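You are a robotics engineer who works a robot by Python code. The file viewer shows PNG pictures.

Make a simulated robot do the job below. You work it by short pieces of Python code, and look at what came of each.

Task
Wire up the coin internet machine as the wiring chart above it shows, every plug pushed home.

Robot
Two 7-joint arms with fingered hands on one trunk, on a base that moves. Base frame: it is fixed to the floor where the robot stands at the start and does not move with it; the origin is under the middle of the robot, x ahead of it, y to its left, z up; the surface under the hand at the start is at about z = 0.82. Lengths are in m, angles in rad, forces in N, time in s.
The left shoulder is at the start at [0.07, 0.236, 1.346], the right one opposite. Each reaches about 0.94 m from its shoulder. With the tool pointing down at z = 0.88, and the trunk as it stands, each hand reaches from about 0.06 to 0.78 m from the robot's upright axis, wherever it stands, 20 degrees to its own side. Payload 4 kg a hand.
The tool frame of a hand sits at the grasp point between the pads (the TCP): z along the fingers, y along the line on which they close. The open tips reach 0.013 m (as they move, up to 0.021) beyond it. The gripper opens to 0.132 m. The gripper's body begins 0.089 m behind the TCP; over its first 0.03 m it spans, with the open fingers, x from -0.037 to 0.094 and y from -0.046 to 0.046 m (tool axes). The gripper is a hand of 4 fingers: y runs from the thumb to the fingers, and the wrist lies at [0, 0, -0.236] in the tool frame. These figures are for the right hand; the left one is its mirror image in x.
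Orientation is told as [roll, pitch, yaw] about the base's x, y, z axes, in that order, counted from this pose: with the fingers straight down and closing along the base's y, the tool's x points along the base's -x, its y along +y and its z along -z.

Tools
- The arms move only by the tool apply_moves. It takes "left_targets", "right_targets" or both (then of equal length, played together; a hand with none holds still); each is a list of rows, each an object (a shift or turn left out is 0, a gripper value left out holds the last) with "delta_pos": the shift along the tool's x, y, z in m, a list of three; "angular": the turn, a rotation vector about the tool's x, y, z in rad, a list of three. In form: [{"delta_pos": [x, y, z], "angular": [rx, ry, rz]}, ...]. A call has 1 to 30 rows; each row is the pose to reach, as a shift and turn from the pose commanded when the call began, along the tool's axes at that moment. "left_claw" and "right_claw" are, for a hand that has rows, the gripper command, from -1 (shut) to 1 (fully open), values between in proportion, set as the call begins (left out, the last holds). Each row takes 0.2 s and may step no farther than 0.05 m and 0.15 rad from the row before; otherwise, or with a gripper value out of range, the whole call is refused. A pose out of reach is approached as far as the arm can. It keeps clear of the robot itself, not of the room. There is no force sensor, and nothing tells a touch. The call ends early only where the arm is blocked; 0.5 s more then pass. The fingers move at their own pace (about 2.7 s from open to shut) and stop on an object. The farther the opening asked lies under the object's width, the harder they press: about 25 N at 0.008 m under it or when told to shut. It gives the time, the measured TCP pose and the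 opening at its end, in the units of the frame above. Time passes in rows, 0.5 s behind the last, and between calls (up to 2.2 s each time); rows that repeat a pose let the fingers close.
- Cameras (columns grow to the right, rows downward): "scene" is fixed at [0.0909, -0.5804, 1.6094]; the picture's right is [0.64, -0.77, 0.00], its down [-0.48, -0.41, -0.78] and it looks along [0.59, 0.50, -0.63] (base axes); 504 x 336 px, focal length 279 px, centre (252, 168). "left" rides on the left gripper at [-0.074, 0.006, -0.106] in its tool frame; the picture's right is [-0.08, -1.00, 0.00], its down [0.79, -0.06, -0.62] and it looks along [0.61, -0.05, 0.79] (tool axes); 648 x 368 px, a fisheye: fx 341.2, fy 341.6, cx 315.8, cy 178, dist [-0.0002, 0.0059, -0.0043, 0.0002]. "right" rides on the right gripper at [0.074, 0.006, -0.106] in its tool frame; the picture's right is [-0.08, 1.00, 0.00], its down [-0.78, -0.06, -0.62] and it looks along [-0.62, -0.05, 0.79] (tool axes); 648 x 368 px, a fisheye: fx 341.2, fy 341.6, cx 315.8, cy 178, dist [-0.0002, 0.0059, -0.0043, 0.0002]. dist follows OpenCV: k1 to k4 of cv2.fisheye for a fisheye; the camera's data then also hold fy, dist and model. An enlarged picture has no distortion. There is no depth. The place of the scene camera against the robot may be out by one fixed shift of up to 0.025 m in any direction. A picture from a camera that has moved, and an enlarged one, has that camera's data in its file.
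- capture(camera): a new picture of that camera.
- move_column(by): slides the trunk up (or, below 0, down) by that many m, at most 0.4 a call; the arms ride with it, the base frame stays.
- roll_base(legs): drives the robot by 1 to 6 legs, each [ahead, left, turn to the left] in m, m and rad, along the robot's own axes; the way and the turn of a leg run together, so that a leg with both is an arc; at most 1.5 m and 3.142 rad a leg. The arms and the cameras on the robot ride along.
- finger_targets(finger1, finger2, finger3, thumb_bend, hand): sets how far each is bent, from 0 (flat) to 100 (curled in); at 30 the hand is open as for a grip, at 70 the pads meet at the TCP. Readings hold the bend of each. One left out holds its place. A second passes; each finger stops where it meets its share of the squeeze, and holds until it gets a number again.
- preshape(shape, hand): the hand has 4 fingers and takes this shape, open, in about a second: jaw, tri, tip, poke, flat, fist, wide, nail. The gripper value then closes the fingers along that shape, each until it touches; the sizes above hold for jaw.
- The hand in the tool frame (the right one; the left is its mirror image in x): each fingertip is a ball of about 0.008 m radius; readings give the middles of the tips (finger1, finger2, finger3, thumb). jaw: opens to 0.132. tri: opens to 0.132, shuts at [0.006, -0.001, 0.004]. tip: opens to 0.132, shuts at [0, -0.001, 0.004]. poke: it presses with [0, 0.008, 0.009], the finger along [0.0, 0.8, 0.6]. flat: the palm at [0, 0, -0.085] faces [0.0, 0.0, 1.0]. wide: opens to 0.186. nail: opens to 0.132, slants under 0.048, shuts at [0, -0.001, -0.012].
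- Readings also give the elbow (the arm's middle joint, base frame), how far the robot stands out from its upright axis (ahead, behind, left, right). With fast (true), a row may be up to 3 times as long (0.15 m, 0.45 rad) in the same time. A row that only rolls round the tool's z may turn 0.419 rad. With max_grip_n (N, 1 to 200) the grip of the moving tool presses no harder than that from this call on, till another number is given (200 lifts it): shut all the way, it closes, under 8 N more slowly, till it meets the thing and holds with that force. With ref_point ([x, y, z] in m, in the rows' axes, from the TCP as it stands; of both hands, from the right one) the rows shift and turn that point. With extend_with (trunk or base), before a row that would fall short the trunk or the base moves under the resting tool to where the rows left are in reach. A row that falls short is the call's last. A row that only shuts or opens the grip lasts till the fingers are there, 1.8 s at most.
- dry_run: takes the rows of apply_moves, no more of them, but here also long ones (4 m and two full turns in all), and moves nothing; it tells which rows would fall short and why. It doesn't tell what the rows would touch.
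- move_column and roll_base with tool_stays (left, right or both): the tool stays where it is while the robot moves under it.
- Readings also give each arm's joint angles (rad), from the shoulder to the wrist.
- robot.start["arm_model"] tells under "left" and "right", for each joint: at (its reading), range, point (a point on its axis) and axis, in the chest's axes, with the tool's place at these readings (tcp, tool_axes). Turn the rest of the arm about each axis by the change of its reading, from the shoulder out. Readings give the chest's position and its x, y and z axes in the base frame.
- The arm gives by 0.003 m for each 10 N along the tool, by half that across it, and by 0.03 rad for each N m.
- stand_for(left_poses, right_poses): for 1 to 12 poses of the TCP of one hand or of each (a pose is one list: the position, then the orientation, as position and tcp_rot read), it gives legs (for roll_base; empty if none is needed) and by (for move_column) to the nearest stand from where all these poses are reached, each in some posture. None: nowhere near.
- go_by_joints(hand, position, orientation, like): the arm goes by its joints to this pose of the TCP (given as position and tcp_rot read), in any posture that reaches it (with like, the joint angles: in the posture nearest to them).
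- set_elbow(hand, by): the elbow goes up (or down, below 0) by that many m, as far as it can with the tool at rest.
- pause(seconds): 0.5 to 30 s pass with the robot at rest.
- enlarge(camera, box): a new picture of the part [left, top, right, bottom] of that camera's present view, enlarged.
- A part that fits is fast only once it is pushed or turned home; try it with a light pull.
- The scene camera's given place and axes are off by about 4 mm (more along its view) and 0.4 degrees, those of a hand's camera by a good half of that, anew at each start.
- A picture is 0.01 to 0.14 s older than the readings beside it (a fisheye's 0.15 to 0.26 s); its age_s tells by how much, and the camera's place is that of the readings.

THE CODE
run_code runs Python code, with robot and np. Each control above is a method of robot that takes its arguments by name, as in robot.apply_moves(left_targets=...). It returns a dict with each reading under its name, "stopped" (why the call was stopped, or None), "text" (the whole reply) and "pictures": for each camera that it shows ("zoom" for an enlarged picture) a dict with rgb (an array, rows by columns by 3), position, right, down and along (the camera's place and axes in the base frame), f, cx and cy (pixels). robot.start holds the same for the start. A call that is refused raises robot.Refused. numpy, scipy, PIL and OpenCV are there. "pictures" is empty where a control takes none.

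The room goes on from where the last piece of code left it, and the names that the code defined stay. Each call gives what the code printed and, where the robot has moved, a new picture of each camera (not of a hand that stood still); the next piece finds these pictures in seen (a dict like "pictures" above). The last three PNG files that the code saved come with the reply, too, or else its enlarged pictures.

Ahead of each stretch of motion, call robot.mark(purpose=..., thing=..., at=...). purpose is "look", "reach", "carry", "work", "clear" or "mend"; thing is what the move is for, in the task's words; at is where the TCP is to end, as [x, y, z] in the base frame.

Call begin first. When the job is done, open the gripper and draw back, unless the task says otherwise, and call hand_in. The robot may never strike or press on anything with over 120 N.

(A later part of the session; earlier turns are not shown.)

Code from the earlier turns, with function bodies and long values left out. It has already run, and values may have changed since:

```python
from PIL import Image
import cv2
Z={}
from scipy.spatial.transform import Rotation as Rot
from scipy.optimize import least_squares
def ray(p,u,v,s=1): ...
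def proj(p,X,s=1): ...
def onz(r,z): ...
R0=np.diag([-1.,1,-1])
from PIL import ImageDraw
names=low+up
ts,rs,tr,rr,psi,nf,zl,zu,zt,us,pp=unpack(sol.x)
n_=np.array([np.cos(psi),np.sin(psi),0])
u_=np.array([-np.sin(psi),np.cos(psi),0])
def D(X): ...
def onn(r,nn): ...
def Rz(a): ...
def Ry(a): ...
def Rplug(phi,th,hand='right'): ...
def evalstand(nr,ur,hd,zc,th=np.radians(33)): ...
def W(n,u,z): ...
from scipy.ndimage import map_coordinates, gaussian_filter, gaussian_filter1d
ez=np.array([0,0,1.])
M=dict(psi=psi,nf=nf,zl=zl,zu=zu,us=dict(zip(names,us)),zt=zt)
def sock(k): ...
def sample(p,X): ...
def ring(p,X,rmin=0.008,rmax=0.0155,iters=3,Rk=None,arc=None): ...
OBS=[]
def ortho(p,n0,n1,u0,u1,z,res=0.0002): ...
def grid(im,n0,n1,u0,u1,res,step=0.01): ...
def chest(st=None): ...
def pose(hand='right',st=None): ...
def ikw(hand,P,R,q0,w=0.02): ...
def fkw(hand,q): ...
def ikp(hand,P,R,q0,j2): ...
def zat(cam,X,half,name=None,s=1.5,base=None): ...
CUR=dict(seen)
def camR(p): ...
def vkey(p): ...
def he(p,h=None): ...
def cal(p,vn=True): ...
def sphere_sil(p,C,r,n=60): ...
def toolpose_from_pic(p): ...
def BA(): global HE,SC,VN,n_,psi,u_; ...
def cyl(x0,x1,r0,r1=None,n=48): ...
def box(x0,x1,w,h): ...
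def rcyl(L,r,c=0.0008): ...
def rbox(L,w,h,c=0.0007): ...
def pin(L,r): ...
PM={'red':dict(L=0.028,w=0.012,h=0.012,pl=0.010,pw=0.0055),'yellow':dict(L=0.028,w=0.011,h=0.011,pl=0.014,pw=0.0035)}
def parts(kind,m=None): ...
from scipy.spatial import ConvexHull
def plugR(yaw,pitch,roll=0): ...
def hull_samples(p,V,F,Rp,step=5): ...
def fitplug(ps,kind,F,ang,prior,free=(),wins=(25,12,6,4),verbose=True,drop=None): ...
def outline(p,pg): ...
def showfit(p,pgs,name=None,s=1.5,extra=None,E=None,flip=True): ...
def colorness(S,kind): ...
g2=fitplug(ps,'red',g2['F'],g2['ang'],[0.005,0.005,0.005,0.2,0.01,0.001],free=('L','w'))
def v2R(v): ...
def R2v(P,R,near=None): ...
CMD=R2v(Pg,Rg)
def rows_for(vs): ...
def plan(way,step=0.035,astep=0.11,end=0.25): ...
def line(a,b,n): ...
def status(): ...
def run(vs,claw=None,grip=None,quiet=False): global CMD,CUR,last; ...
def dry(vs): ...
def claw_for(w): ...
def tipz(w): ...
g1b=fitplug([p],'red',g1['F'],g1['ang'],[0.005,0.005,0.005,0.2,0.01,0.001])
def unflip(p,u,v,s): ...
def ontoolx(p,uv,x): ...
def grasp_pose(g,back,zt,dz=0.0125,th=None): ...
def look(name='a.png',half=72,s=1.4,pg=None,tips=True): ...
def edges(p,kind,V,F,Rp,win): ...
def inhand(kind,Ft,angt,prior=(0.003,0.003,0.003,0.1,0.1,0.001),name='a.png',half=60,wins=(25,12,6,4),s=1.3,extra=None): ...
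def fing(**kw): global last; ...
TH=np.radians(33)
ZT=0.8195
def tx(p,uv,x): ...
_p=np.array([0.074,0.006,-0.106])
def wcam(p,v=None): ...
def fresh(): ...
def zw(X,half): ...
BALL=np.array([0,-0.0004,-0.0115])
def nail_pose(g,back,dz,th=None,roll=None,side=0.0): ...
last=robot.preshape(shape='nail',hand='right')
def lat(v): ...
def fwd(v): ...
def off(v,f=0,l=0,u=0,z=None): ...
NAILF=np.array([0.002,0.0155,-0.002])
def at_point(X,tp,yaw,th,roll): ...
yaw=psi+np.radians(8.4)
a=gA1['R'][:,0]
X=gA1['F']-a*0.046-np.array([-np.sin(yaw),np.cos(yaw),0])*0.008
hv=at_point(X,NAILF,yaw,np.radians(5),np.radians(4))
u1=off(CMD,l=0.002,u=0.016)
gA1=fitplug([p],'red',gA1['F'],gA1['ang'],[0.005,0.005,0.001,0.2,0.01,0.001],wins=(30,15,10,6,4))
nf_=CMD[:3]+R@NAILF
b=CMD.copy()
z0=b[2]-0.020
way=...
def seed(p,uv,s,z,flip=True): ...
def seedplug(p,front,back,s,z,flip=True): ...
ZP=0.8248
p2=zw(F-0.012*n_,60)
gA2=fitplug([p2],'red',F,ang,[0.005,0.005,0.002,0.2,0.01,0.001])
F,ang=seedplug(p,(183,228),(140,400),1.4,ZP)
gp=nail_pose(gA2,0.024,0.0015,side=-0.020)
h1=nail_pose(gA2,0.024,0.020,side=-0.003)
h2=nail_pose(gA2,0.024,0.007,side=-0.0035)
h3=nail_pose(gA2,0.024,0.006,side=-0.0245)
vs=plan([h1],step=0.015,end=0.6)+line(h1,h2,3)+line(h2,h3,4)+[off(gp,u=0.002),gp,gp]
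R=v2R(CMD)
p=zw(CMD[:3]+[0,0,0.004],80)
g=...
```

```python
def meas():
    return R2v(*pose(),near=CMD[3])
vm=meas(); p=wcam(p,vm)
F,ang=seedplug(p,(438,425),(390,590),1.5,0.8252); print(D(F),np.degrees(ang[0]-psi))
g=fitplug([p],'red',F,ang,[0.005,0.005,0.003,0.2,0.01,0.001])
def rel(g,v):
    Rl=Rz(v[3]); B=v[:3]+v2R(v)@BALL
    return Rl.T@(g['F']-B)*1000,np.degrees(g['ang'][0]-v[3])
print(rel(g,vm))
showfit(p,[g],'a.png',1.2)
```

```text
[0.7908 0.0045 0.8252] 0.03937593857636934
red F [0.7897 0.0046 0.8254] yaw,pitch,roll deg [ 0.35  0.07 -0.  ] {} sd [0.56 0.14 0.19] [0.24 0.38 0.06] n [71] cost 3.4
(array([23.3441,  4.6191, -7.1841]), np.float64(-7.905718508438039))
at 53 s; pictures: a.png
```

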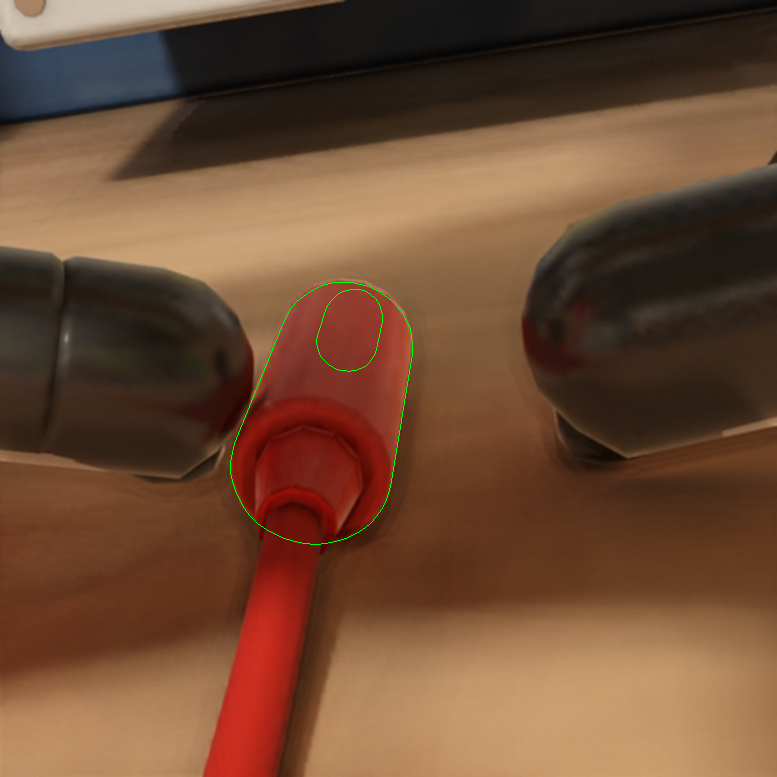

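```python
ROLL=np.radians(4.5)
g['ang'][0]-=np.radians(0.7); g['R']=plugR(*g['ang'])
gp=nail_pose(g,0.0225,0.002,side=-0.002)
mid=(CMD+gp)/2; mid[2]=ZT+0.004
run([mid,off(gp,u=0.001),gp])
run([gp],claw=-1,grip=5)
print(last['right_fingertips'],last['right_bend'])
w=off(gp,u=0.024)
robot.mark(purpose='carry',thing='first plug of a red cable',at=w[:3].tolist())
run(line(gp,w,3)+[w])
print(last['right_fingertips'],last['right_bend'])
vm=meas(); p=wcam(zw(CMD[:3]+[0,0,0.002],64),vm)
showfit(p,[],'a.png',1.5)
_=zat('scene',CMD[:3],14,'b.png',2)
```

```text
t 54.1 stopped None TCP [0.7729 0.0062 0.8222] err mm [-0.6  2.3  0.7] rot err [ 0.004 -0.003  0.005] grip 0.0196 q [-0.19  1.08 -0.01  1.35 -0.63 -0.3  -0.17]
t 55.6 stopped None TCP [0.773  0.0052 0.8231] err mm [-0.4  1.3  1.6] rot err [ 0.011 -0.006  0.004] grip 0.006 q [-0.19  1.08 -0.01  1.34 -0.63 -0.29 -0.16]
[[0.0224, 0.0977, -0.0068], [-0.0003, 0.0098, -0.0112], [-0.023, 0.0942, -0.0053], [0.0001, -0.014, -0.0132]] [6.0, 74.0, 10.0, 89.0]
t 56.8 stopped None TCP [0.773  0.0044 0.8447] err mm [-0.4  0.5 -0.8] rot err [ 0.003 -0.002  0.003] grip 0.0057 q [-0.24  1.12  0.04  1.4  -0.66 -0.31 -0.11]
[[0.0235, 0.0919, -0.0039], [-0.0003, 0.0098, -0.0112], [-0.023, 0.0899, -0.002], [0.0001, -0.014, -0.0132]] [10.0, 74.0, 13.0, 89.0]
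at 57 s; pictures: scene, right, a.png, b.png
```

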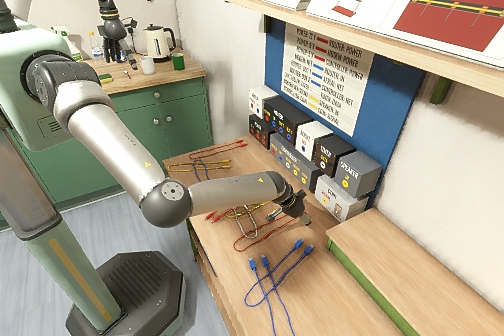

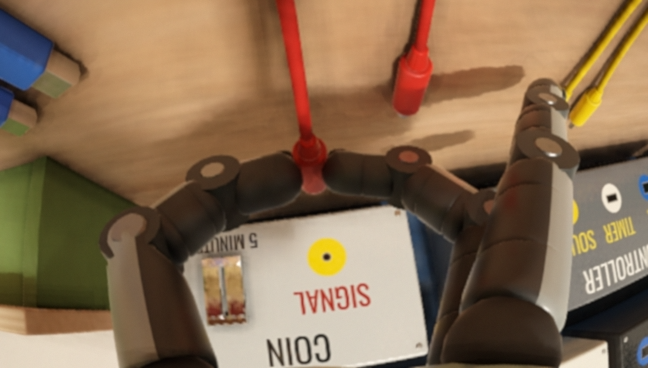

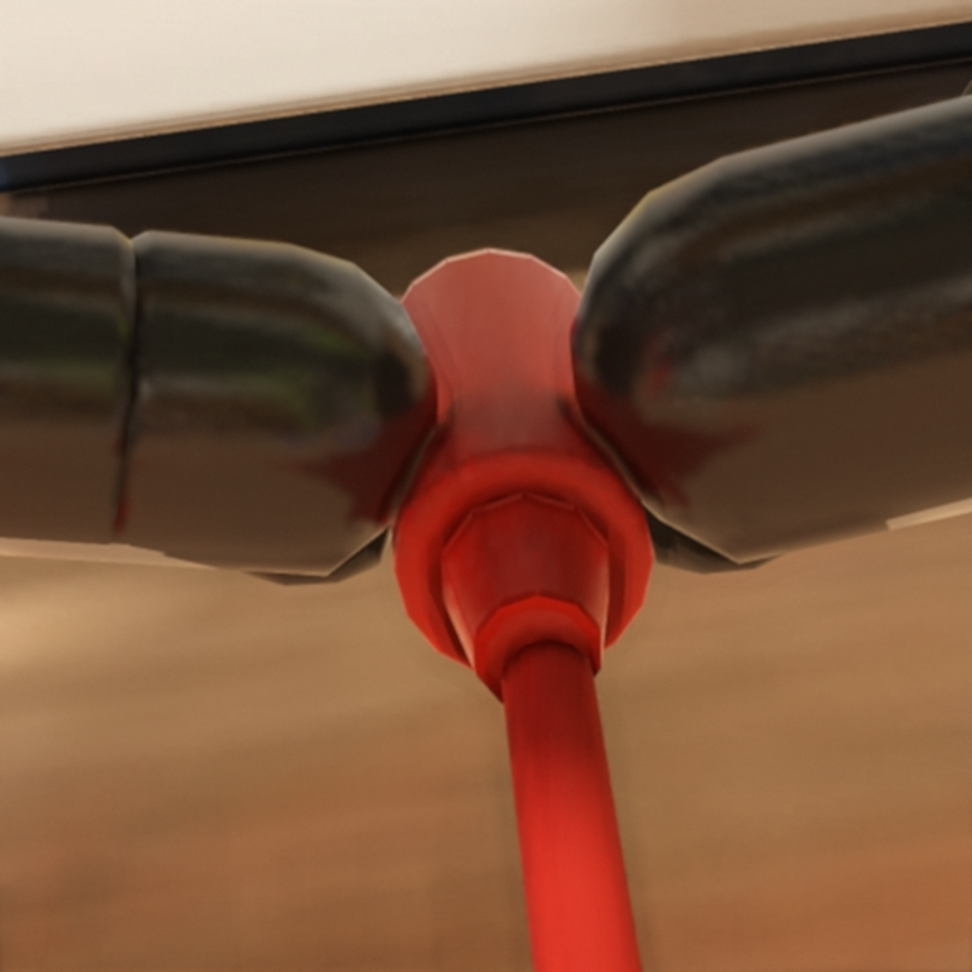

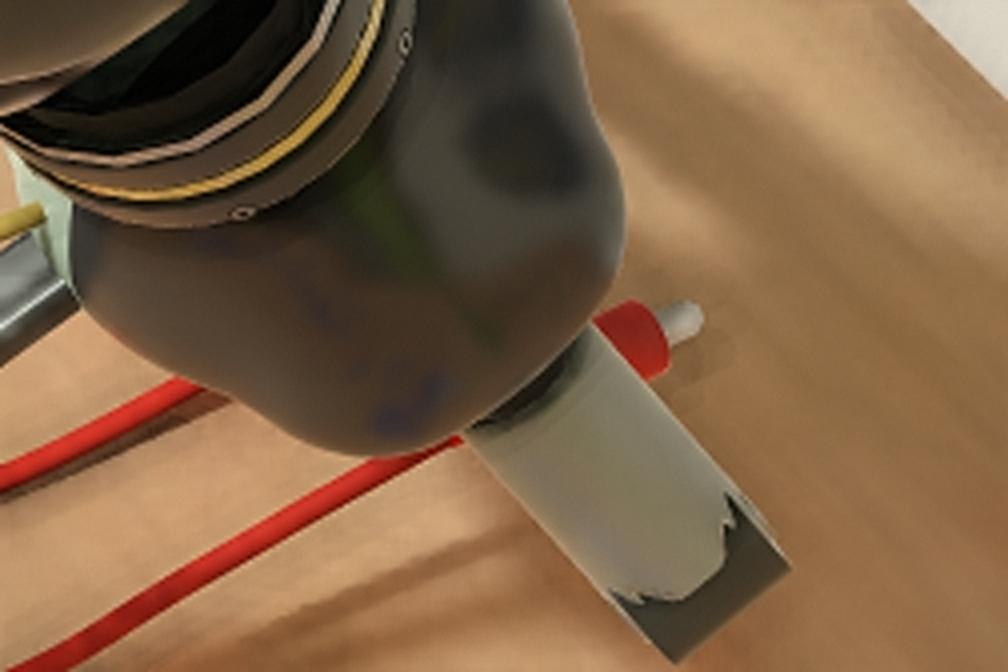

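```python
def inhand(kind,Ft,Rt,prior=(0.003,0.003,0.003,0.1,0.1,0.001),name='a.png',half=50,wins=(25,12,6,4),s=1.3,quiet=False):
    """fit in a level frame fixed to the tool; returns the pose in the tool frame"""
    v=np.r_[0,0,0,psi,TH,0]; R=v2R(v); F=R@Ft; a=Rot.from_matrix(R@Rt).as_euler('ZYX'); ang=[a[0],-a[1],a[2]]
    p=wcam(zat('right',F-(R@Rt)[:,0]*0.012,half,base=wcam(CUR['right'],v)),v)
    tips=np.array(last['right_fingertips'])@R.T
    polys=[np.float32(proj(p,sphere_sil(p,tips[i],r))) for i,r in ((1,0.0092),(3,0.0108))]
    im=p['rgb'].astype(float)
    def drop(E):
        return np.array([any(cv2.pointPolygonTest(pl_,(float(e[0]),float(e[1])),False)>0 for pl_ in polys) for e in E],bool) if len(E) else np.zeros(0,bool)
    g=fitplug([p],kind,F,ang,list(prior),wins=wins,drop=drop,verbose=False)
    g['Ft']=R.T@g['F']; g['Rt']=R.T@g['R']; g['p']=p
    if not quiet: print(' in hand from balls (fwd,left,up) mm',(D(g['F']-R@BALL)*1000).round(2),'yaw,pitch,roll',np.degrees(g['ang']-[psi,0,0]).round(2),'n',len(g['E'][0]))
    if name: showfit(p,[g],name,s,E=g['E'][0])
    return g
H=Ry(-TH)@R0
h0=inhand('red',BALL+H.T@np.array([0.0225,-0.001,-0.006]),H.T,name='a.png')
run([CMD.copy()]*3,claw=-1,grip=18)
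print(last['right_fingertips'],last['right_bend'])
h1=inhand('red',h0['Ft'],h0['Rt'],name='b.png')
```

```text
in hand from balls (fwd,left,up) mm [22.69 -0.66 -7.53] yaw,pitch,roll [-0.59 -0.5  -0.  ] n 51
t 57.9 stopped None TCP [0.7731 0.0044 0.8448] err mm [-0.3  0.5 -0.7] rot err [ 0.003 -0.002  0.003] grip 0.004 q [-0.24  1.12  0.04  1.4  -0.66 -0.31 -0.11]
[[0.0227, 0.0864, 0.0], [-0.0001, 0.0092, -0.0114], [-0.023, 0.0882, -0.001], [-0.0004, -0.0141, -0.0127]] [18.0, 74.0, 16.0, 89.0]
 in hand from balls (fwd,left,up) mm [25.1  -0.75 -6.35] yaw,pitch,roll [ 0.34  6.35 -0.  ] n 54
at 58 s; pictures: scene, a.png, b.png
```

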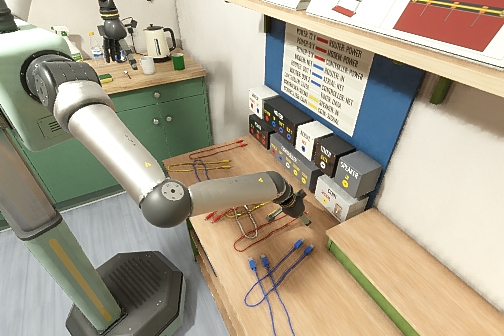

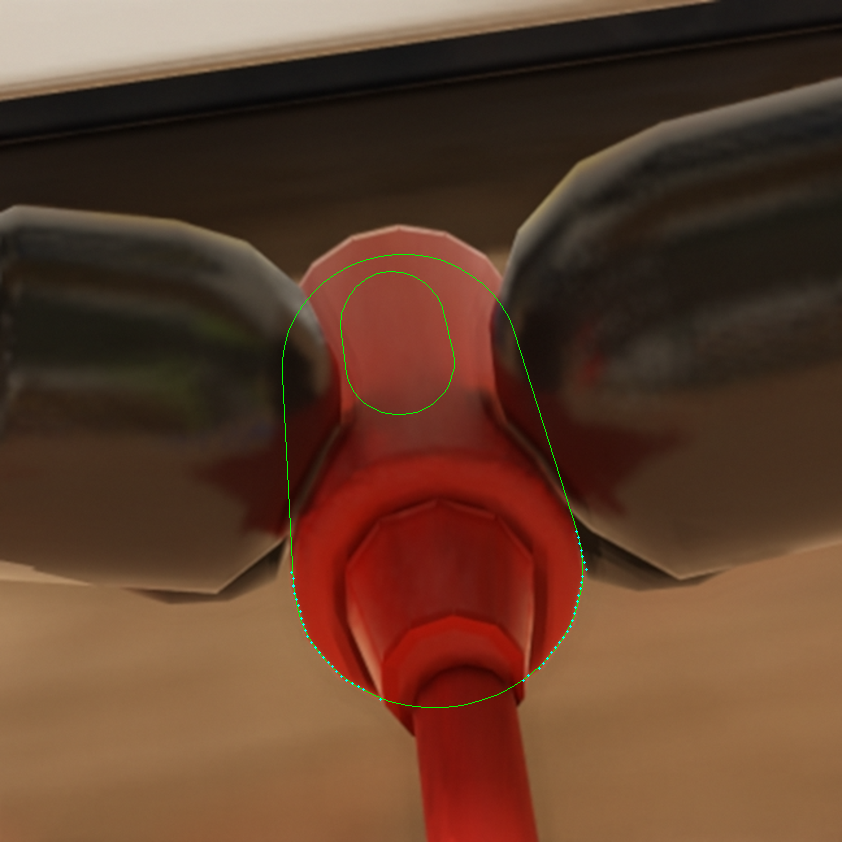

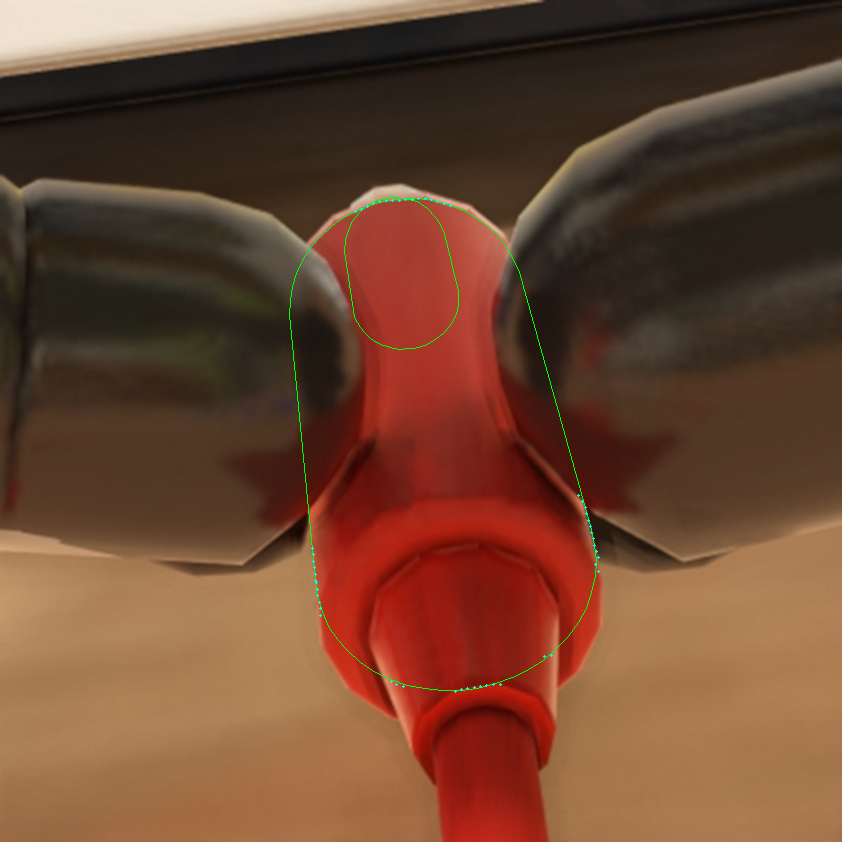

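```python
fing(finger1=0,finger3=0)
CUR['right']=robot.capture(camera='right')['pictures']['right']
PM['red'].update(rl=0.009,r0=0.0041,r1=0.003); PM['yellow'].update(rl=0.009,r0=0.0039,r1=0.0028)
def relief(m): return cyl(-m['L'],-m['L']-m['rl'],m['r0'],m['r1'])
def outline(p,pg):
    L=[]; m=pg.get('m') or PM[pg['kind']]; m={**PM[pg['kind']],**m}
    for V in parts(pg['kind'],m)+[relief(m),cyl(-m['L']-m['rl'],-m['L']-m['rl'],m['r1'])]:
        X=V@pg['R'].T+pg['F']; hv=ConvexHull(proj(p,X)).vertices; L.append(X[np.r_[hv,hv[0]]])
    return L
p=cal(Z['v2a']); g=fitplug([p],'red',g1b['F'],g1b['ang'],[0.005,0.005,0.005,0.2,0.002,0.001]); i1=showfit(p,[g],None,2.2).crop((450,550,1000,1426))
p=cal(Z['v1a']); g=fitplug([p],'red',g2['F'],g2['ang'],[0.005,0.005,0.005,0.2,0.002,0.001]); i2=showfit(p,[g],None,2.2).crop((750,550,1300,1426))
Image.fromarray(np.hstack([np.array(i1),np.array(i2)])).save('b.png')
h2=inhand('red',BALL+H.T@np.array([0.0225,-0.001,-0.005]),H.T@Ry(-0.19),name='a.png')
```

```text
t 58.8 stopped None TCP [0.7731 0.0044 0.8448] err mm [-0.3  0.5 -0.7] rot err [ 0.003 -0.002  0.003] grip 0.1034 q [-0.24  1.12  0.04  1.4  -0.66 -0.31 -0.11]
[[0.0226, 0.1021, -0.012], [-0.0001, 0.0092, -0.0114], [-0.0234, 0.0981, -0.0082], [-0.0004, -0.0141, -0.0127]] [2.0, 74.0, 5.0, 89.0]
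red F [0.7626 0.085  0.8257] yaw,pitch,roll deg [15.04  0.32 -0.  ] {} sd [0.36 0.08 0.22] [0.17 0.11 0.06] n [113] cost 4.1
red F [0.7702 0.0482 0.8257] yaw,pitch,roll deg [11.54  0.13  0.  ] {} sd [0.6  0.26 0.61] [0.22 0.11 0.06] n [107] cost 3.8
 in hand from balls (fwd,left,up) mm [23.53 -0.59 -5.62] yaw,pitch,roll [ 0.85 10.68  0.  ] n 82
at 59 s; pictures: scene, right, b.png, a.png
```

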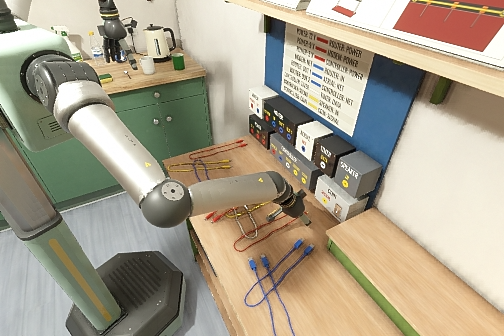

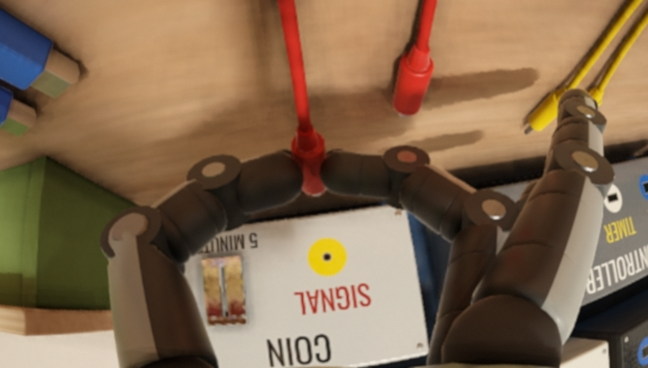

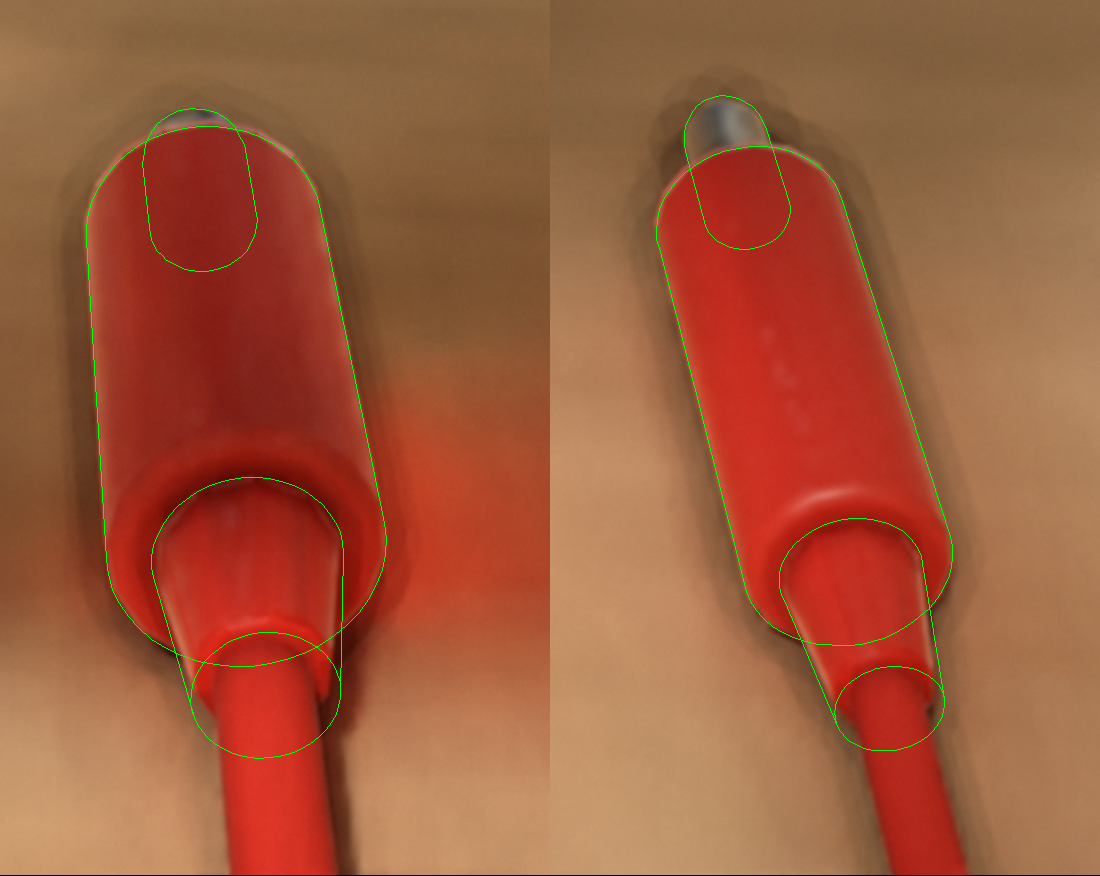

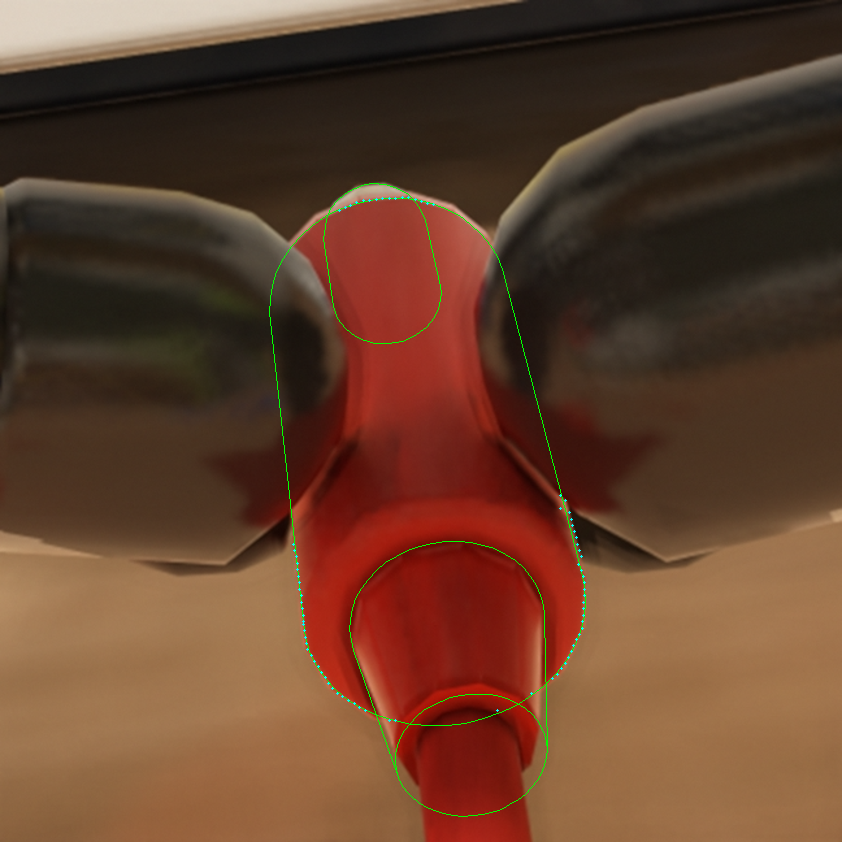

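```python
PM['red'].update(rl=0.008,r0=0.004,r1=0.0028); PM['yellow'].update(rl=0.008,r0=0.0038,r1=0.0027)
w=CMD.copy(); w[2]=0.885; w[:3]-=n_*0.015; w[:3]+=u_*0.03; w[4]=np.radians(24)
robot.mark(purpose='carry',thing='first plug of a red cable',at=w[:3].tolist())
run(plan([off(CMD,u=0.02),w],step=0.02)+[w])
print(last['right_fingertips'],last['right_bend'])
h3=inhand('red',h2['Ft'],h2['Rt'],name='a.png')
_=zat('scene',CMD[:3]-n_*0.05,40,'b.png',2)
```

```text
t 60.5 stopped None TCP [0.7602 0.0339 0.8848] err mm [ 1.8  0.  -0.2] rot err [-0.    -0.    -0.004] grip 0.1041 q [-0.09  1.17  0.03  1.48 -0.99 -0.38  0.08]
[[0.0224, 0.1027, -0.0129], [-0.0001, 0.0092, -0.0114], [-0.0234, 0.0981, -0.0082], [-0.0004, -0.0141, -0.0127]] [1.0, 74.0, 5.0, 89.0]
 in hand from balls (fwd,left,up) mm [23.27 -0.6  -5.4 ] yaw,pitch,roll [ 0.78 11.31  0.  ] n 81
at 60 s; pictures: scene, right, a.png, b.png
```

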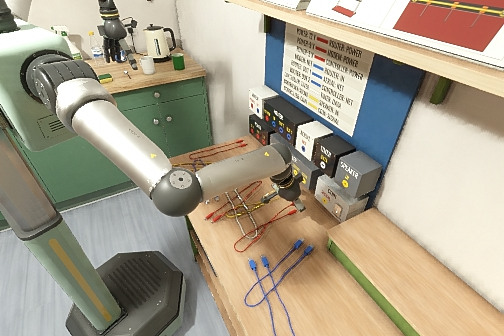

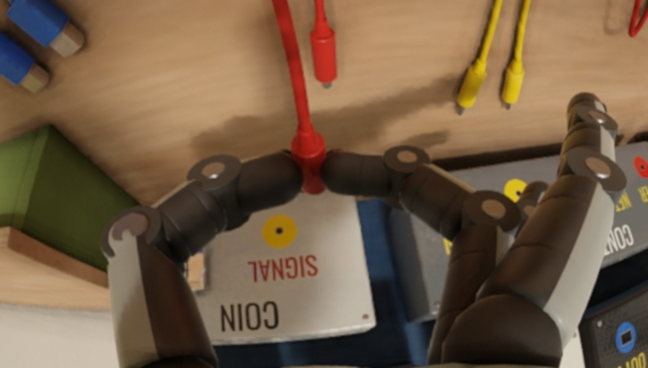

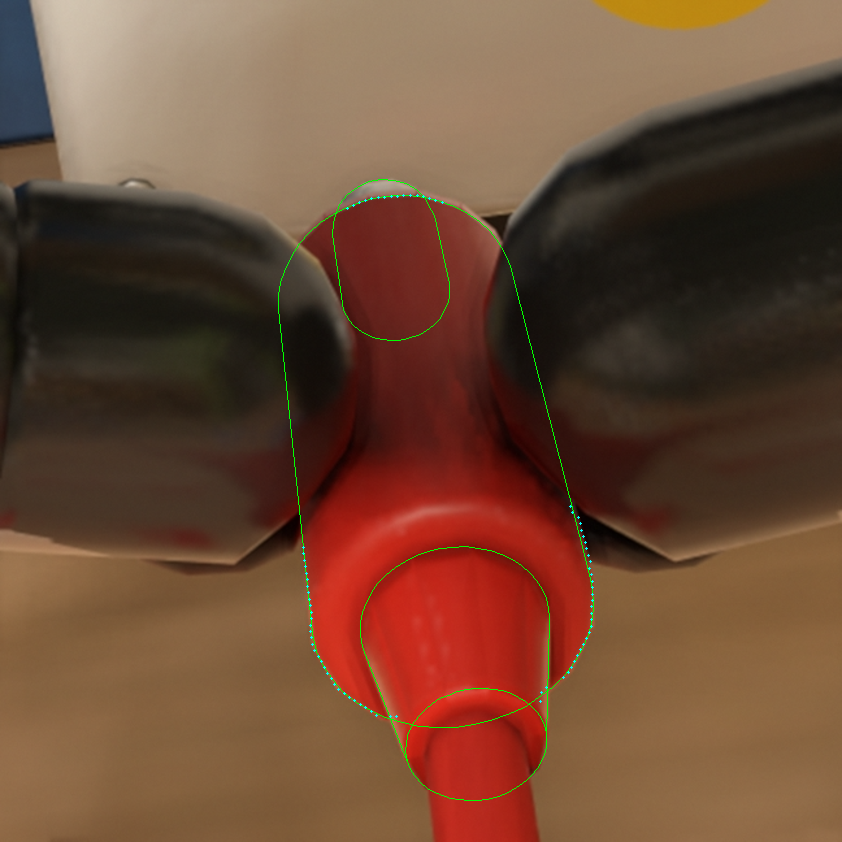

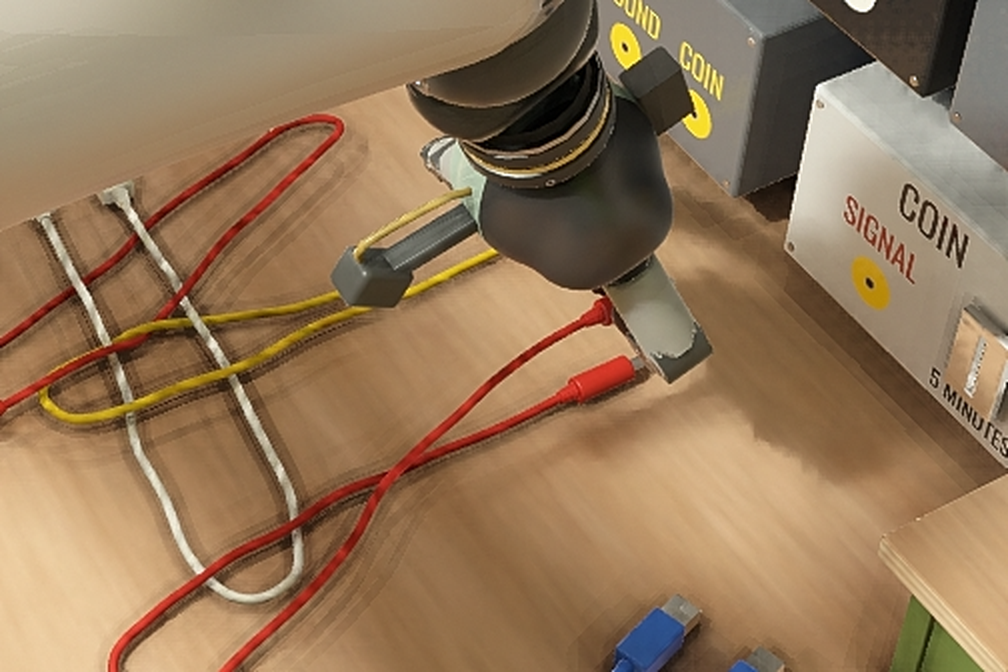

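```python
def facemap(p,u0,u1,z0,z1,res=0.0006):
    us_=np.arange(u1,u0,-res); zs=np.arange(z1,z0,-res)
    X=M['nf']*n_+us_[None,:,None]*u_+zs[:,None,None]*ez
    return sample(p,X)
b=(-0.14,0.62,0.82,1.11)
im=facemap(cal(Z['s_all']),*b)
for k in ['s1','s2','s3','q2','q1']:
    a=facemap(cal(Z[k]),*b); 
    if k[0]=='s' or k=='q1': im=np.where(np.isnan(a),im,a)
im=Image.fromarray(np.nan_to_num(im).astype(np.uint8)); d=ImageDraw.Draw(im)
for u in np.arange(-0.1,0.62,0.05): x=(b[1]-u)/0.0006; d.line([x,0,x,8],fill=(0,255,0)); d.text((x-10,8),'%.2f'%u,fill=(0,255,0))
for z in np.arange(0.84,1.11,0.02): y=(b[3]-z)/0.0006; d.line([0,y,8,y],fill=(0,255,0)); d.text((10,y-5),'%.2f'%z,fill=(0,200,0))
im.save('a.png'); print({k:round(float(v),4) for k,v in M['us'].items()})
```

```text
{'coin': 0.0023, 'c_coin': 0.1275, 'c_sound': 0.1827, 'c_timer': 0.2379, 'c_net': 0.2931, 'c_pow': 0.3482, 'p5': 0.4383, 'p9': 0.4933, 'p12': 0.5484, 'spk': -0.0629, 'timer': 0.0454, 'aerial': 0.1556, 'out2': 0.2503, 'out1': 0.3056, 'r_in': 0.3606, 'r_pow': 0.4157, 'm_net': 0.4959, 'm_pow': 0.5509}
at 60 s; pictures: a.png
```

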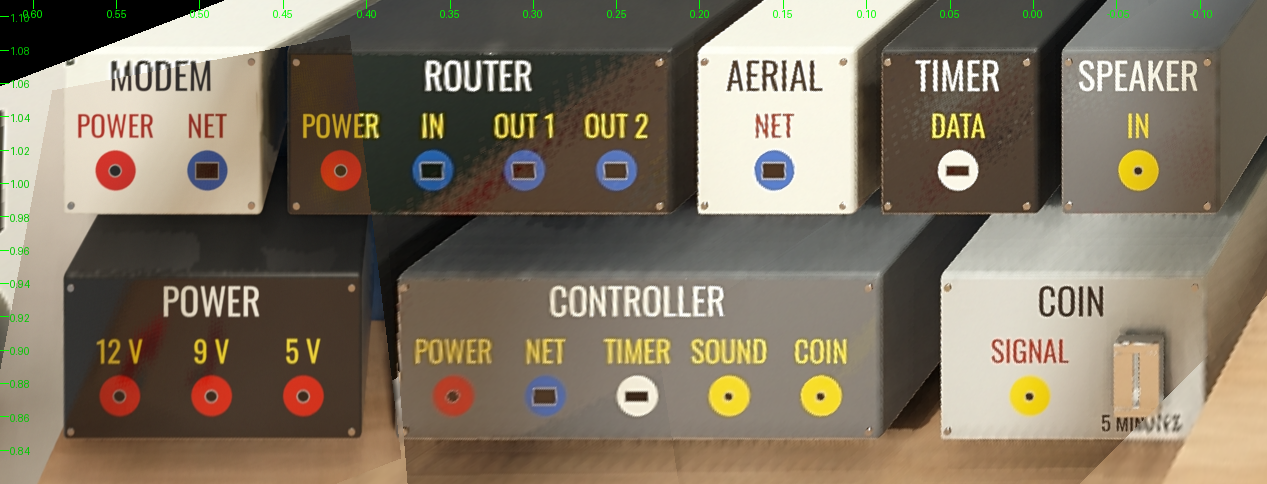

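```python
from scipy import ndimage as ndi
def hole(p,X,half=0.010,res=0.00005,dbg=False):
    t=np.arange(-half,half+1e-9,res)
    S=sample(p,X+t[None,:,None]*u_+t[:,None,None]*ez)
    if np.isnan(S).any(): return None
    Y=gaussian_filter(S.max(2),1.5); c=len(t)//2
    dark=np.median(Y[c-15:c+15,c-15:c+15]); br=np.percentile(Y,85)
    lab,_=ndi.label(Y<dark+0.4*(br-dark)); l=lab[c,c]
    if l==0: return None
    m=ndi.binary_fill_holes(lab==l); ii,jj=np.nonzero(m)
    if ii.min()==0 or jj.min()==0 or ii.max()==len(t)-1 or jj.max()==len(t)-1: return None
    return X+t[jj].mean()*u_+t[ii].mean()*ez, (np.sqrt(12)*t[jj].std(),np.sqrt(12)*t[ii].std()), np.sqrt(m.sum()*res**2/np.pi)*2
acc={}
for key,k,uv,sz in OBS:
    p=cal(Z[key]); o,d=ray(p,*uv); X=onn((o,d),M['nf']); h=hole(p,X)
    if h: acc.setdefault(k,[]).append((key,*(D(h[0]-X)[1:]*1000).round(2),*np.round(np.array(h[1])*1000,1),round(h[2]*1000,1)))
for k in names: print(k,[tuple(x if isinstance(x,str) else float(x) for x in a) for a in acc.get(k,[])])
def tool_for(Fw,Rw,h):
    R=Rw@h['Rt'].T; return R2v(Fw-R@h['Ft'],R,near=psi)
def ins_pose(k,h,gap,roll=0.0,yaw=0.0,pitch=0.0,d=(0,0)):
    Rw=plugR(psi+yaw,pitch,roll); return tool_for(sock(k)-n_*gap+u_*d[0]+ez*d[1],Rw,h)
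RL=np.radians(53)
so=ins_pose('c_pow',h3,0.040,RL); hm=ins_pose('c_pow',h3,0.0,RL)
print(D(so[:3]),np.degrees(so[3:]))
mid=(CMD+so)/2; mid[2]=0.93; mid[:3]-=n_*0.01
dry(plan([mid,so,hm]))
```

```text
coin [('s3', 0.27, -0.39, 3.8, 3.5, 4.2), ('q4', -0.27, -0.43, 3.5, 3.3, 3.9), ('v1coin', -0.06, -0.1, 4.1, 3.9, 4.6)]
c_coin [('s3', 0.37, -0.3, 3.6, 3.4, 4.0), ('r3', 0.17, -0.32, 3.2, 3.4, 3.8), ('v1c_coin', 0.17, -0.11, 4.0, 3.8, 4.5), ('v2c_coin', 0.16, -0.02, 4.0, 3.8, 4.5), ('v3c_coin', 0.15, 0.07, 4.0, 3.8, 4.5)]
c_sound [('s2', 0.33, -0.32, 3.4, 3.4, 3.9), ('s3', 0.36, -0.29, 3.4, 3.4, 3.9), ('v1c_sound', 0.22, -0.11, 4.0, 3.8, 4.5), ('v2c_sound', 0.21, -0.04, 4.0, 3.8, 4.5), ('v3c_sound', 0.2, 0.05, 3.9, 3.8, 4.5)]
c_timer [('s2', 0.4, -0.28, 13.2, 5.5, 9.6), ('r3', 0.39, -0.25, 11.7, 4.3, 8.1), ('q2', -0.1, -0.32, 13.2, 5.4, 9.5), ('v1c_timer', 0.23, -0.1, 13.3, 5.7, 9.8)]
c_net [('s2', 0.24, -0.3, 12.8, 8.3, 11.7), ('q2', -0.05, -0.35, 12.5, 8.4, 11.6)]
c_pow [('s2', 0.23, -0.19, 5.1, 4.9, 5.7), ('q2', -0.02, -0.34, 5.2, 4.9, 5.8)]
p5 [('s1', 0.48, -0.39, 5.1, 4.9, 5.7), ('q1', 0.18, -0.3, 5.4, 5.1, 6.1), ('q2', 0.18, -0.32, 5.1, 4.9, 5.8)]
p9 [('s1', 0.47, -0.31, 4.9, 4.9, 5.6), ('q1', 0.21, -0.32, 5.4, 5.1, 6.1)]
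p12 [('q1', 0.26, -0.31, 5.4, 5.2, 6.2)]
spk [('s3', 0.16, -0.26, 3.9, 3.7, 4.4), ('r3', -0.07, -0.2, 3.3, 3.1, 3.7), ('q4', -0.36, -0.24, 3.6, 3.5, 4.1)]
timer [('s2', 0.23, -0.28, 13.2, 5.5, 9.6), ('s3', 0.22, -0.28, 13.2, 5.5, 9.6), ('r3', 0.04, -0.21, 12.3, 4.6, 8.5), ('q4', -0.21, -0.23, 13.0, 5.4, 9.5), ('v1timer', -0.03, 0.07, 13.2, 5.6, 9.7)]
aerial [('s2', 0.37, -0.26, 12.7, 8.6, 11.8), ('r3', 0.21, -0.09, 12.1, 8.1, 11.2), ('v1aerial', 0.14, 0.08, 12.9, 8.9, 12.1)]
out2 [('s1', 0.48, -0.28, 12.6, 8.6, 11.8), ('s2', 0.45, -0.26, 12.6, 8.6, 11.8), ('r3', 0.45, -0.22, 11.9, 8.0, 11.1)]
out1 [('s1', 0.37, -0.2, 12.6, 8.6, 11.8), ('s2', 0.38, -0.16, 12.6, 8.7, 11.8), ('r3', 0.39, -0.24, 12.0, 8.1, 11.3), ('q2', -0.01, -0.22, 12.7, 8.5, 11.7)]
r_in [('s1', 0.46, -0.22, 11.9, 8.4, 11.3), ('q2', 0.19, -0.23, 12.7, 8.5, 11.8)]
r_pow [('s1', 0.49, -0.25, 4.7, 4.7, 5.4), ('q1', 0.14, -0.17, 5.6, 5.4, 6.3), ('q2', 0.14, -0.17, 5.4, 5.3, 6.2)]
m_net [('s1', 0.54, -0.26, 11.7, 8.2, 11.1), ('q1', 0.2, -0.2, 12.6, 8.5, 11.7), ('v1m_net', 0.63, 0.05, 12.7, 8.8, 12.0)]
m_pow [('s1', 0.56, -0.27, 4.8, 4.4, 5.3), ('q1', 0.25, -0.22, 5.5, 5.3, 6.2), ('v1m_pow', 0.66, 0.05, 5.5, 5.5, 6.3)]
[0.8108 0.3496 0.8732] [-22.6312  20.6794  52.8398]
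every row is in reach
right fingertips at the last pose, as now bent (base frame): [[0.918, 0.08, 0.958], [0.915, 0.015, 0.887], [0.955, 0.052, 0.961], [0.909, 0.001, 0.869]]
at 60 s; pictures: scene
```

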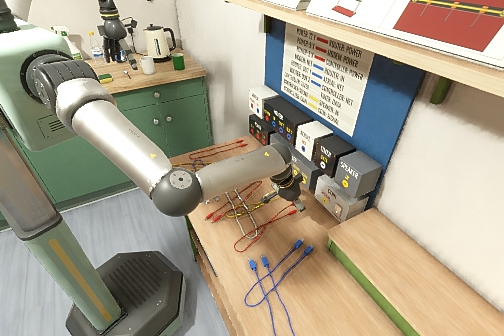

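```python
def locate(keys,v=None,half=None,quiet=False,arcs={}):
    """tool pose from rings seen by the hand camera, with the readings as a prior"""
    v0=meas() if v is None else v; base=wcam(CUR['right'],v0); obs=[]
    for k in keys:
        uv=proj(base,sock(k))[0]; dist=np.linalg.norm(sock(k)-base['position'])
        if not(5<uv[0]<643 and 5<uv[1]<363) or (sock(k)-base['position'])@base['along']<0: continue
        hf=int(np.clip(341*0.021/dist,24,70))
        p0=zat('right',sock(k),hf,base=base); p=wcam(p0,v0)
        o=ring(p,sock(k),0.008,0.0165,arc=arcs.get(k))
        if o and o[2]>=35:
            obs.append((k,p0,proj(p,o[0])[0],o[1]/np.linalg.norm(o[0]-p['position']),o[2],o[1],D(o[0]-sock(k))[1:]))
    R0_=v2R(v0)
    def vv(x): return R2v(v0[:3]+x[:3],Rot.from_rotvec(x[3:]).as_matrix()@R0_,near=v0[3])
    def f(x):
        out=[x[:3]/0.0015,x[3:]/0.004]; v=vv(x)
        for k,p0,uv,sz,n,_,_ in obs:
            q=wcam(p0,v); d=np.linalg.norm(sock(k)-q['position']); w=min(1,n/90)**2
            out.append((proj(q,sock(k))[0]-uv)*d/q['f']/0.00012*w); out.append([(sz*d-0.01215)/0.00012*w])
        return np.concatenate(out)
    s=least_squares(f,np.zeros(6),x_scale=0.001,loss='soft_l1'); v=vv(s.x)
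    if not quiet:
        print(' rings',[(o[0],o[4],round(float(o[5])*1000,2),(o[6]*1000).round(1).tolist()) for o in obs],'\n pose corr mm',(D(s.x[:3])*1000).round(2),s.x[3:].round(4),'cost',round(s.cost,2),'vs CMD',(D(v[:3]-CMD[:3])*1000).round(2))
    return v
def hole_pos(k): return sock(k)+u_*0.00015
def plug_world(h,v):
    R=v2R(v); return dict(kind=h['kind'],F=v[:3]+R@h['Ft'],R=R@h['Rt'],m=h['m'])
def report(k,h,v):
    g=plug_world(h,v); a=g['R'][:,0]; tip=g['F']+a*h['m']['pl']; e=Rot.from_matrix(g['R']).as_euler('ZYX')
    print(' tip - hole (n,u,z) mm',(D(tip-hole_pos(k))*1000).round(2),'yaw,pitch,roll',np.degrees([e[0]-psi,-e[1],e[2]]).round(2))
    return g
def view(k,h,v,name='a.png',half=56,s=1.3):
    g=plug_world(h,v); p=wcam(zat('right',(g['F']+sock(k))/2-g['R'][:,0]*0.008,half,base=wcam(CUR['right'],v)),v)
    t=np.linspace(0,2*np.pi,50); c=np.cos(t)[:,None]*u_+np.sin(t)[:,None]*ez
    return showfit(p,[g],name,s,extra=[sock(k)+0.01215*c,hole_pos(k)+0.003*c])
robot.mark(purpose='carry',thing='red plug to CONTROLLER: POWER',at=hm[:3].tolist())
run(plan([mid,so],step=0.03)+[so])
print(last['right_fingertips'])
h4=inhand('red',h3['Ft'],h3['Rt'],name='b.png',s=1.0)
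v=locate(['c_pow','c_net','c_timer','p5','p9','r_in','r_pow','out1'])
g=report('c_pow',h4,v); view('c_pow',h4,v,half=80)
```

```text
t 63.8 stopped None TCP [0.8114 0.3494 0.8735] err mm [ 0.6 -0.2  0.3] rot err [ 0.004 -0.002  0.003] grip 0.1041 q [ 0.36  0.67 -0.16  1.13 -0.97  0.01  0.1 ]
[[0.0224, 0.1027, -0.0129], [-0.0001, 0.0092, -0.0114], [-0.0234, 0.0981, -0.0082], [-0.0004, -0.0141, -0.0127]]
 in hand from balls (fwd,left,up) mm [22.27 -0.73 -5.37] yaw,pitch,roll [ 0.61 10.12  0.  ] n 92
 rings [('c_pow', 120, 12.07, [-2.3, 1.5]), ('c_net', 120, 12.07, [-2.2, 1.6]), ('p5', 120, 12.11, [-2.5, 1.5]), ('p9', 120, 12.13, [-2.5, 1.5])] 
 pose corr mm [-0.43  2.24 -1.39] [ 0.0002  0.0004 -0.0012] cost 1.42 vs CMD [ 0.12  2.04 -1.12]
 tip - hole (n,u,z) mm [-31.35   1.85  -1.22] yaw,pitch,roll [ 0.98 -0.84 53.27]
at 64 s; pictures: scene, right, b.png, a.png
```

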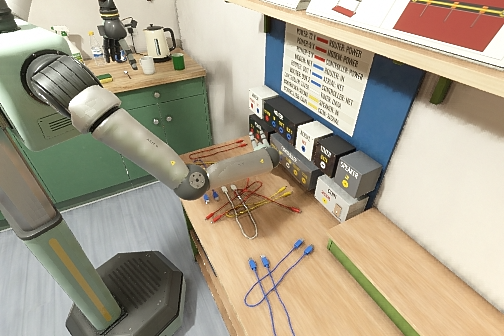

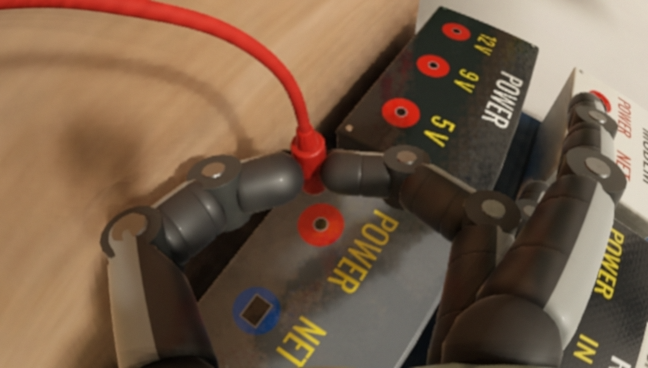

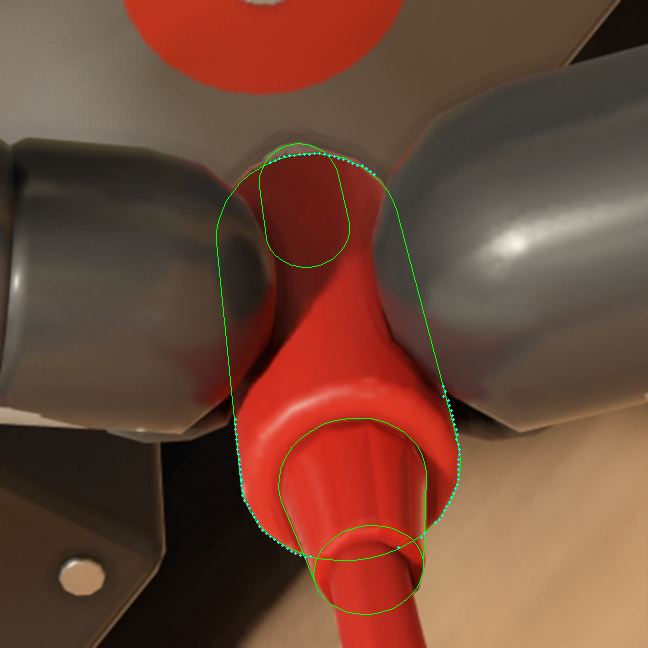

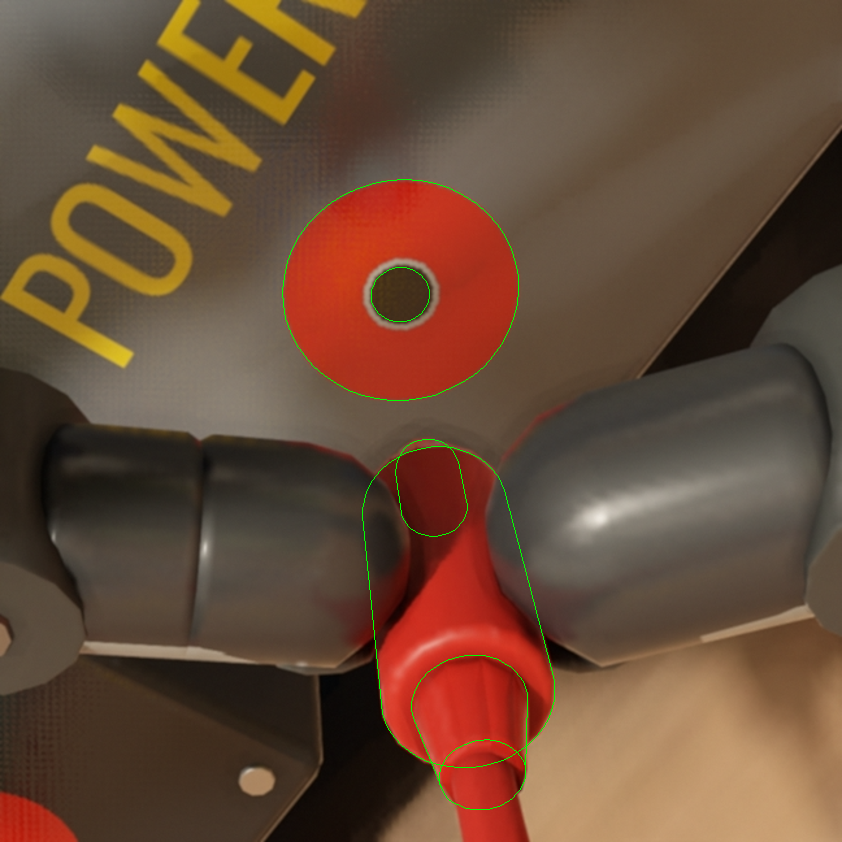

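```python
def slide(h,dr):
    h=dict(h); d=h['Ft']-_p; h['Ft']=h['Ft']+d/np.linalg.norm(d)*dr; return h
def cmd_for(vdes,vtrue):
    """command that gives the true pose vdes, when CMD now gives vtrue"""
    dR=v2R(vdes)@v2R(vtrue).T
    return R2v(CMD[:3]+(vdes[:3]-vtrue[:3]),dR@v2R(CMD),near=CMD[3])
def aim(k,h,v,tipgap,roll=None,d=(0,0),keep=False):
    g=plug_world(h,v); e=Rot.from_matrix(g['R']).as_euler('ZYX')
    Rw=g['R'] if keep else plugR(psi,0,e[2] if roll is None else roll)
    tip=hole_pos(k)-n_*tipgap+u_*d[0]+ez*d[1]
    return cmd_for(tool_for(tip-Rw[:,0]*h['m']['pl'],Rw,h),v)
hh=slide(h4,0.0005)
a=aim('c_pow',hh,v,0.003)
run(plan([a],step=0.01)+[a])
h5=inhand('red',h4['Ft'],h4['Rt'],name=None)
v=locate(['c_pow','c_net','c_timer','p5','p9'])
g=report('c_pow',hh,v); view('c_pow',hh,v,half=50,s=1.5)
```

```text
t 65.0 stopped None TCP [0.8388 0.3482 0.8739] err mm [ 0.   0.2 -0.3] rot err [-0.002  0.002  0.002] grip 0.1041 q [ 0.45  0.66 -0.2   1.01 -0.96  0.02  0.06]
 in hand from balls (fwd,left,up) mm [21.82 -0.53 -5.3 ] yaw,pitch,roll [1.09 9.66 0.  ] n 92
 rings [('c_pow', 57, 11.88, [-1.2, 0.7]), ('c_net', 120, 12.05, [-0.8, 0.4]), ('p5', 120, 12.06, [-1.5, 0.7]), ('p9', 120, 12.07, [-1.8, 0.8])] 
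 pose corr mm [-0.71  0.79 -0.32] [-0.0018  0.0007  0.    ] cost 0.86 vs CMD [-0.68  0.97 -0.67]
 tip - hole (n,u,z) mm [-3.8  -1.08  0.42] yaw,pitch,roll [-0.03 -0.11 52.73]
at 65 s; pictures: scene, right, a.png
```

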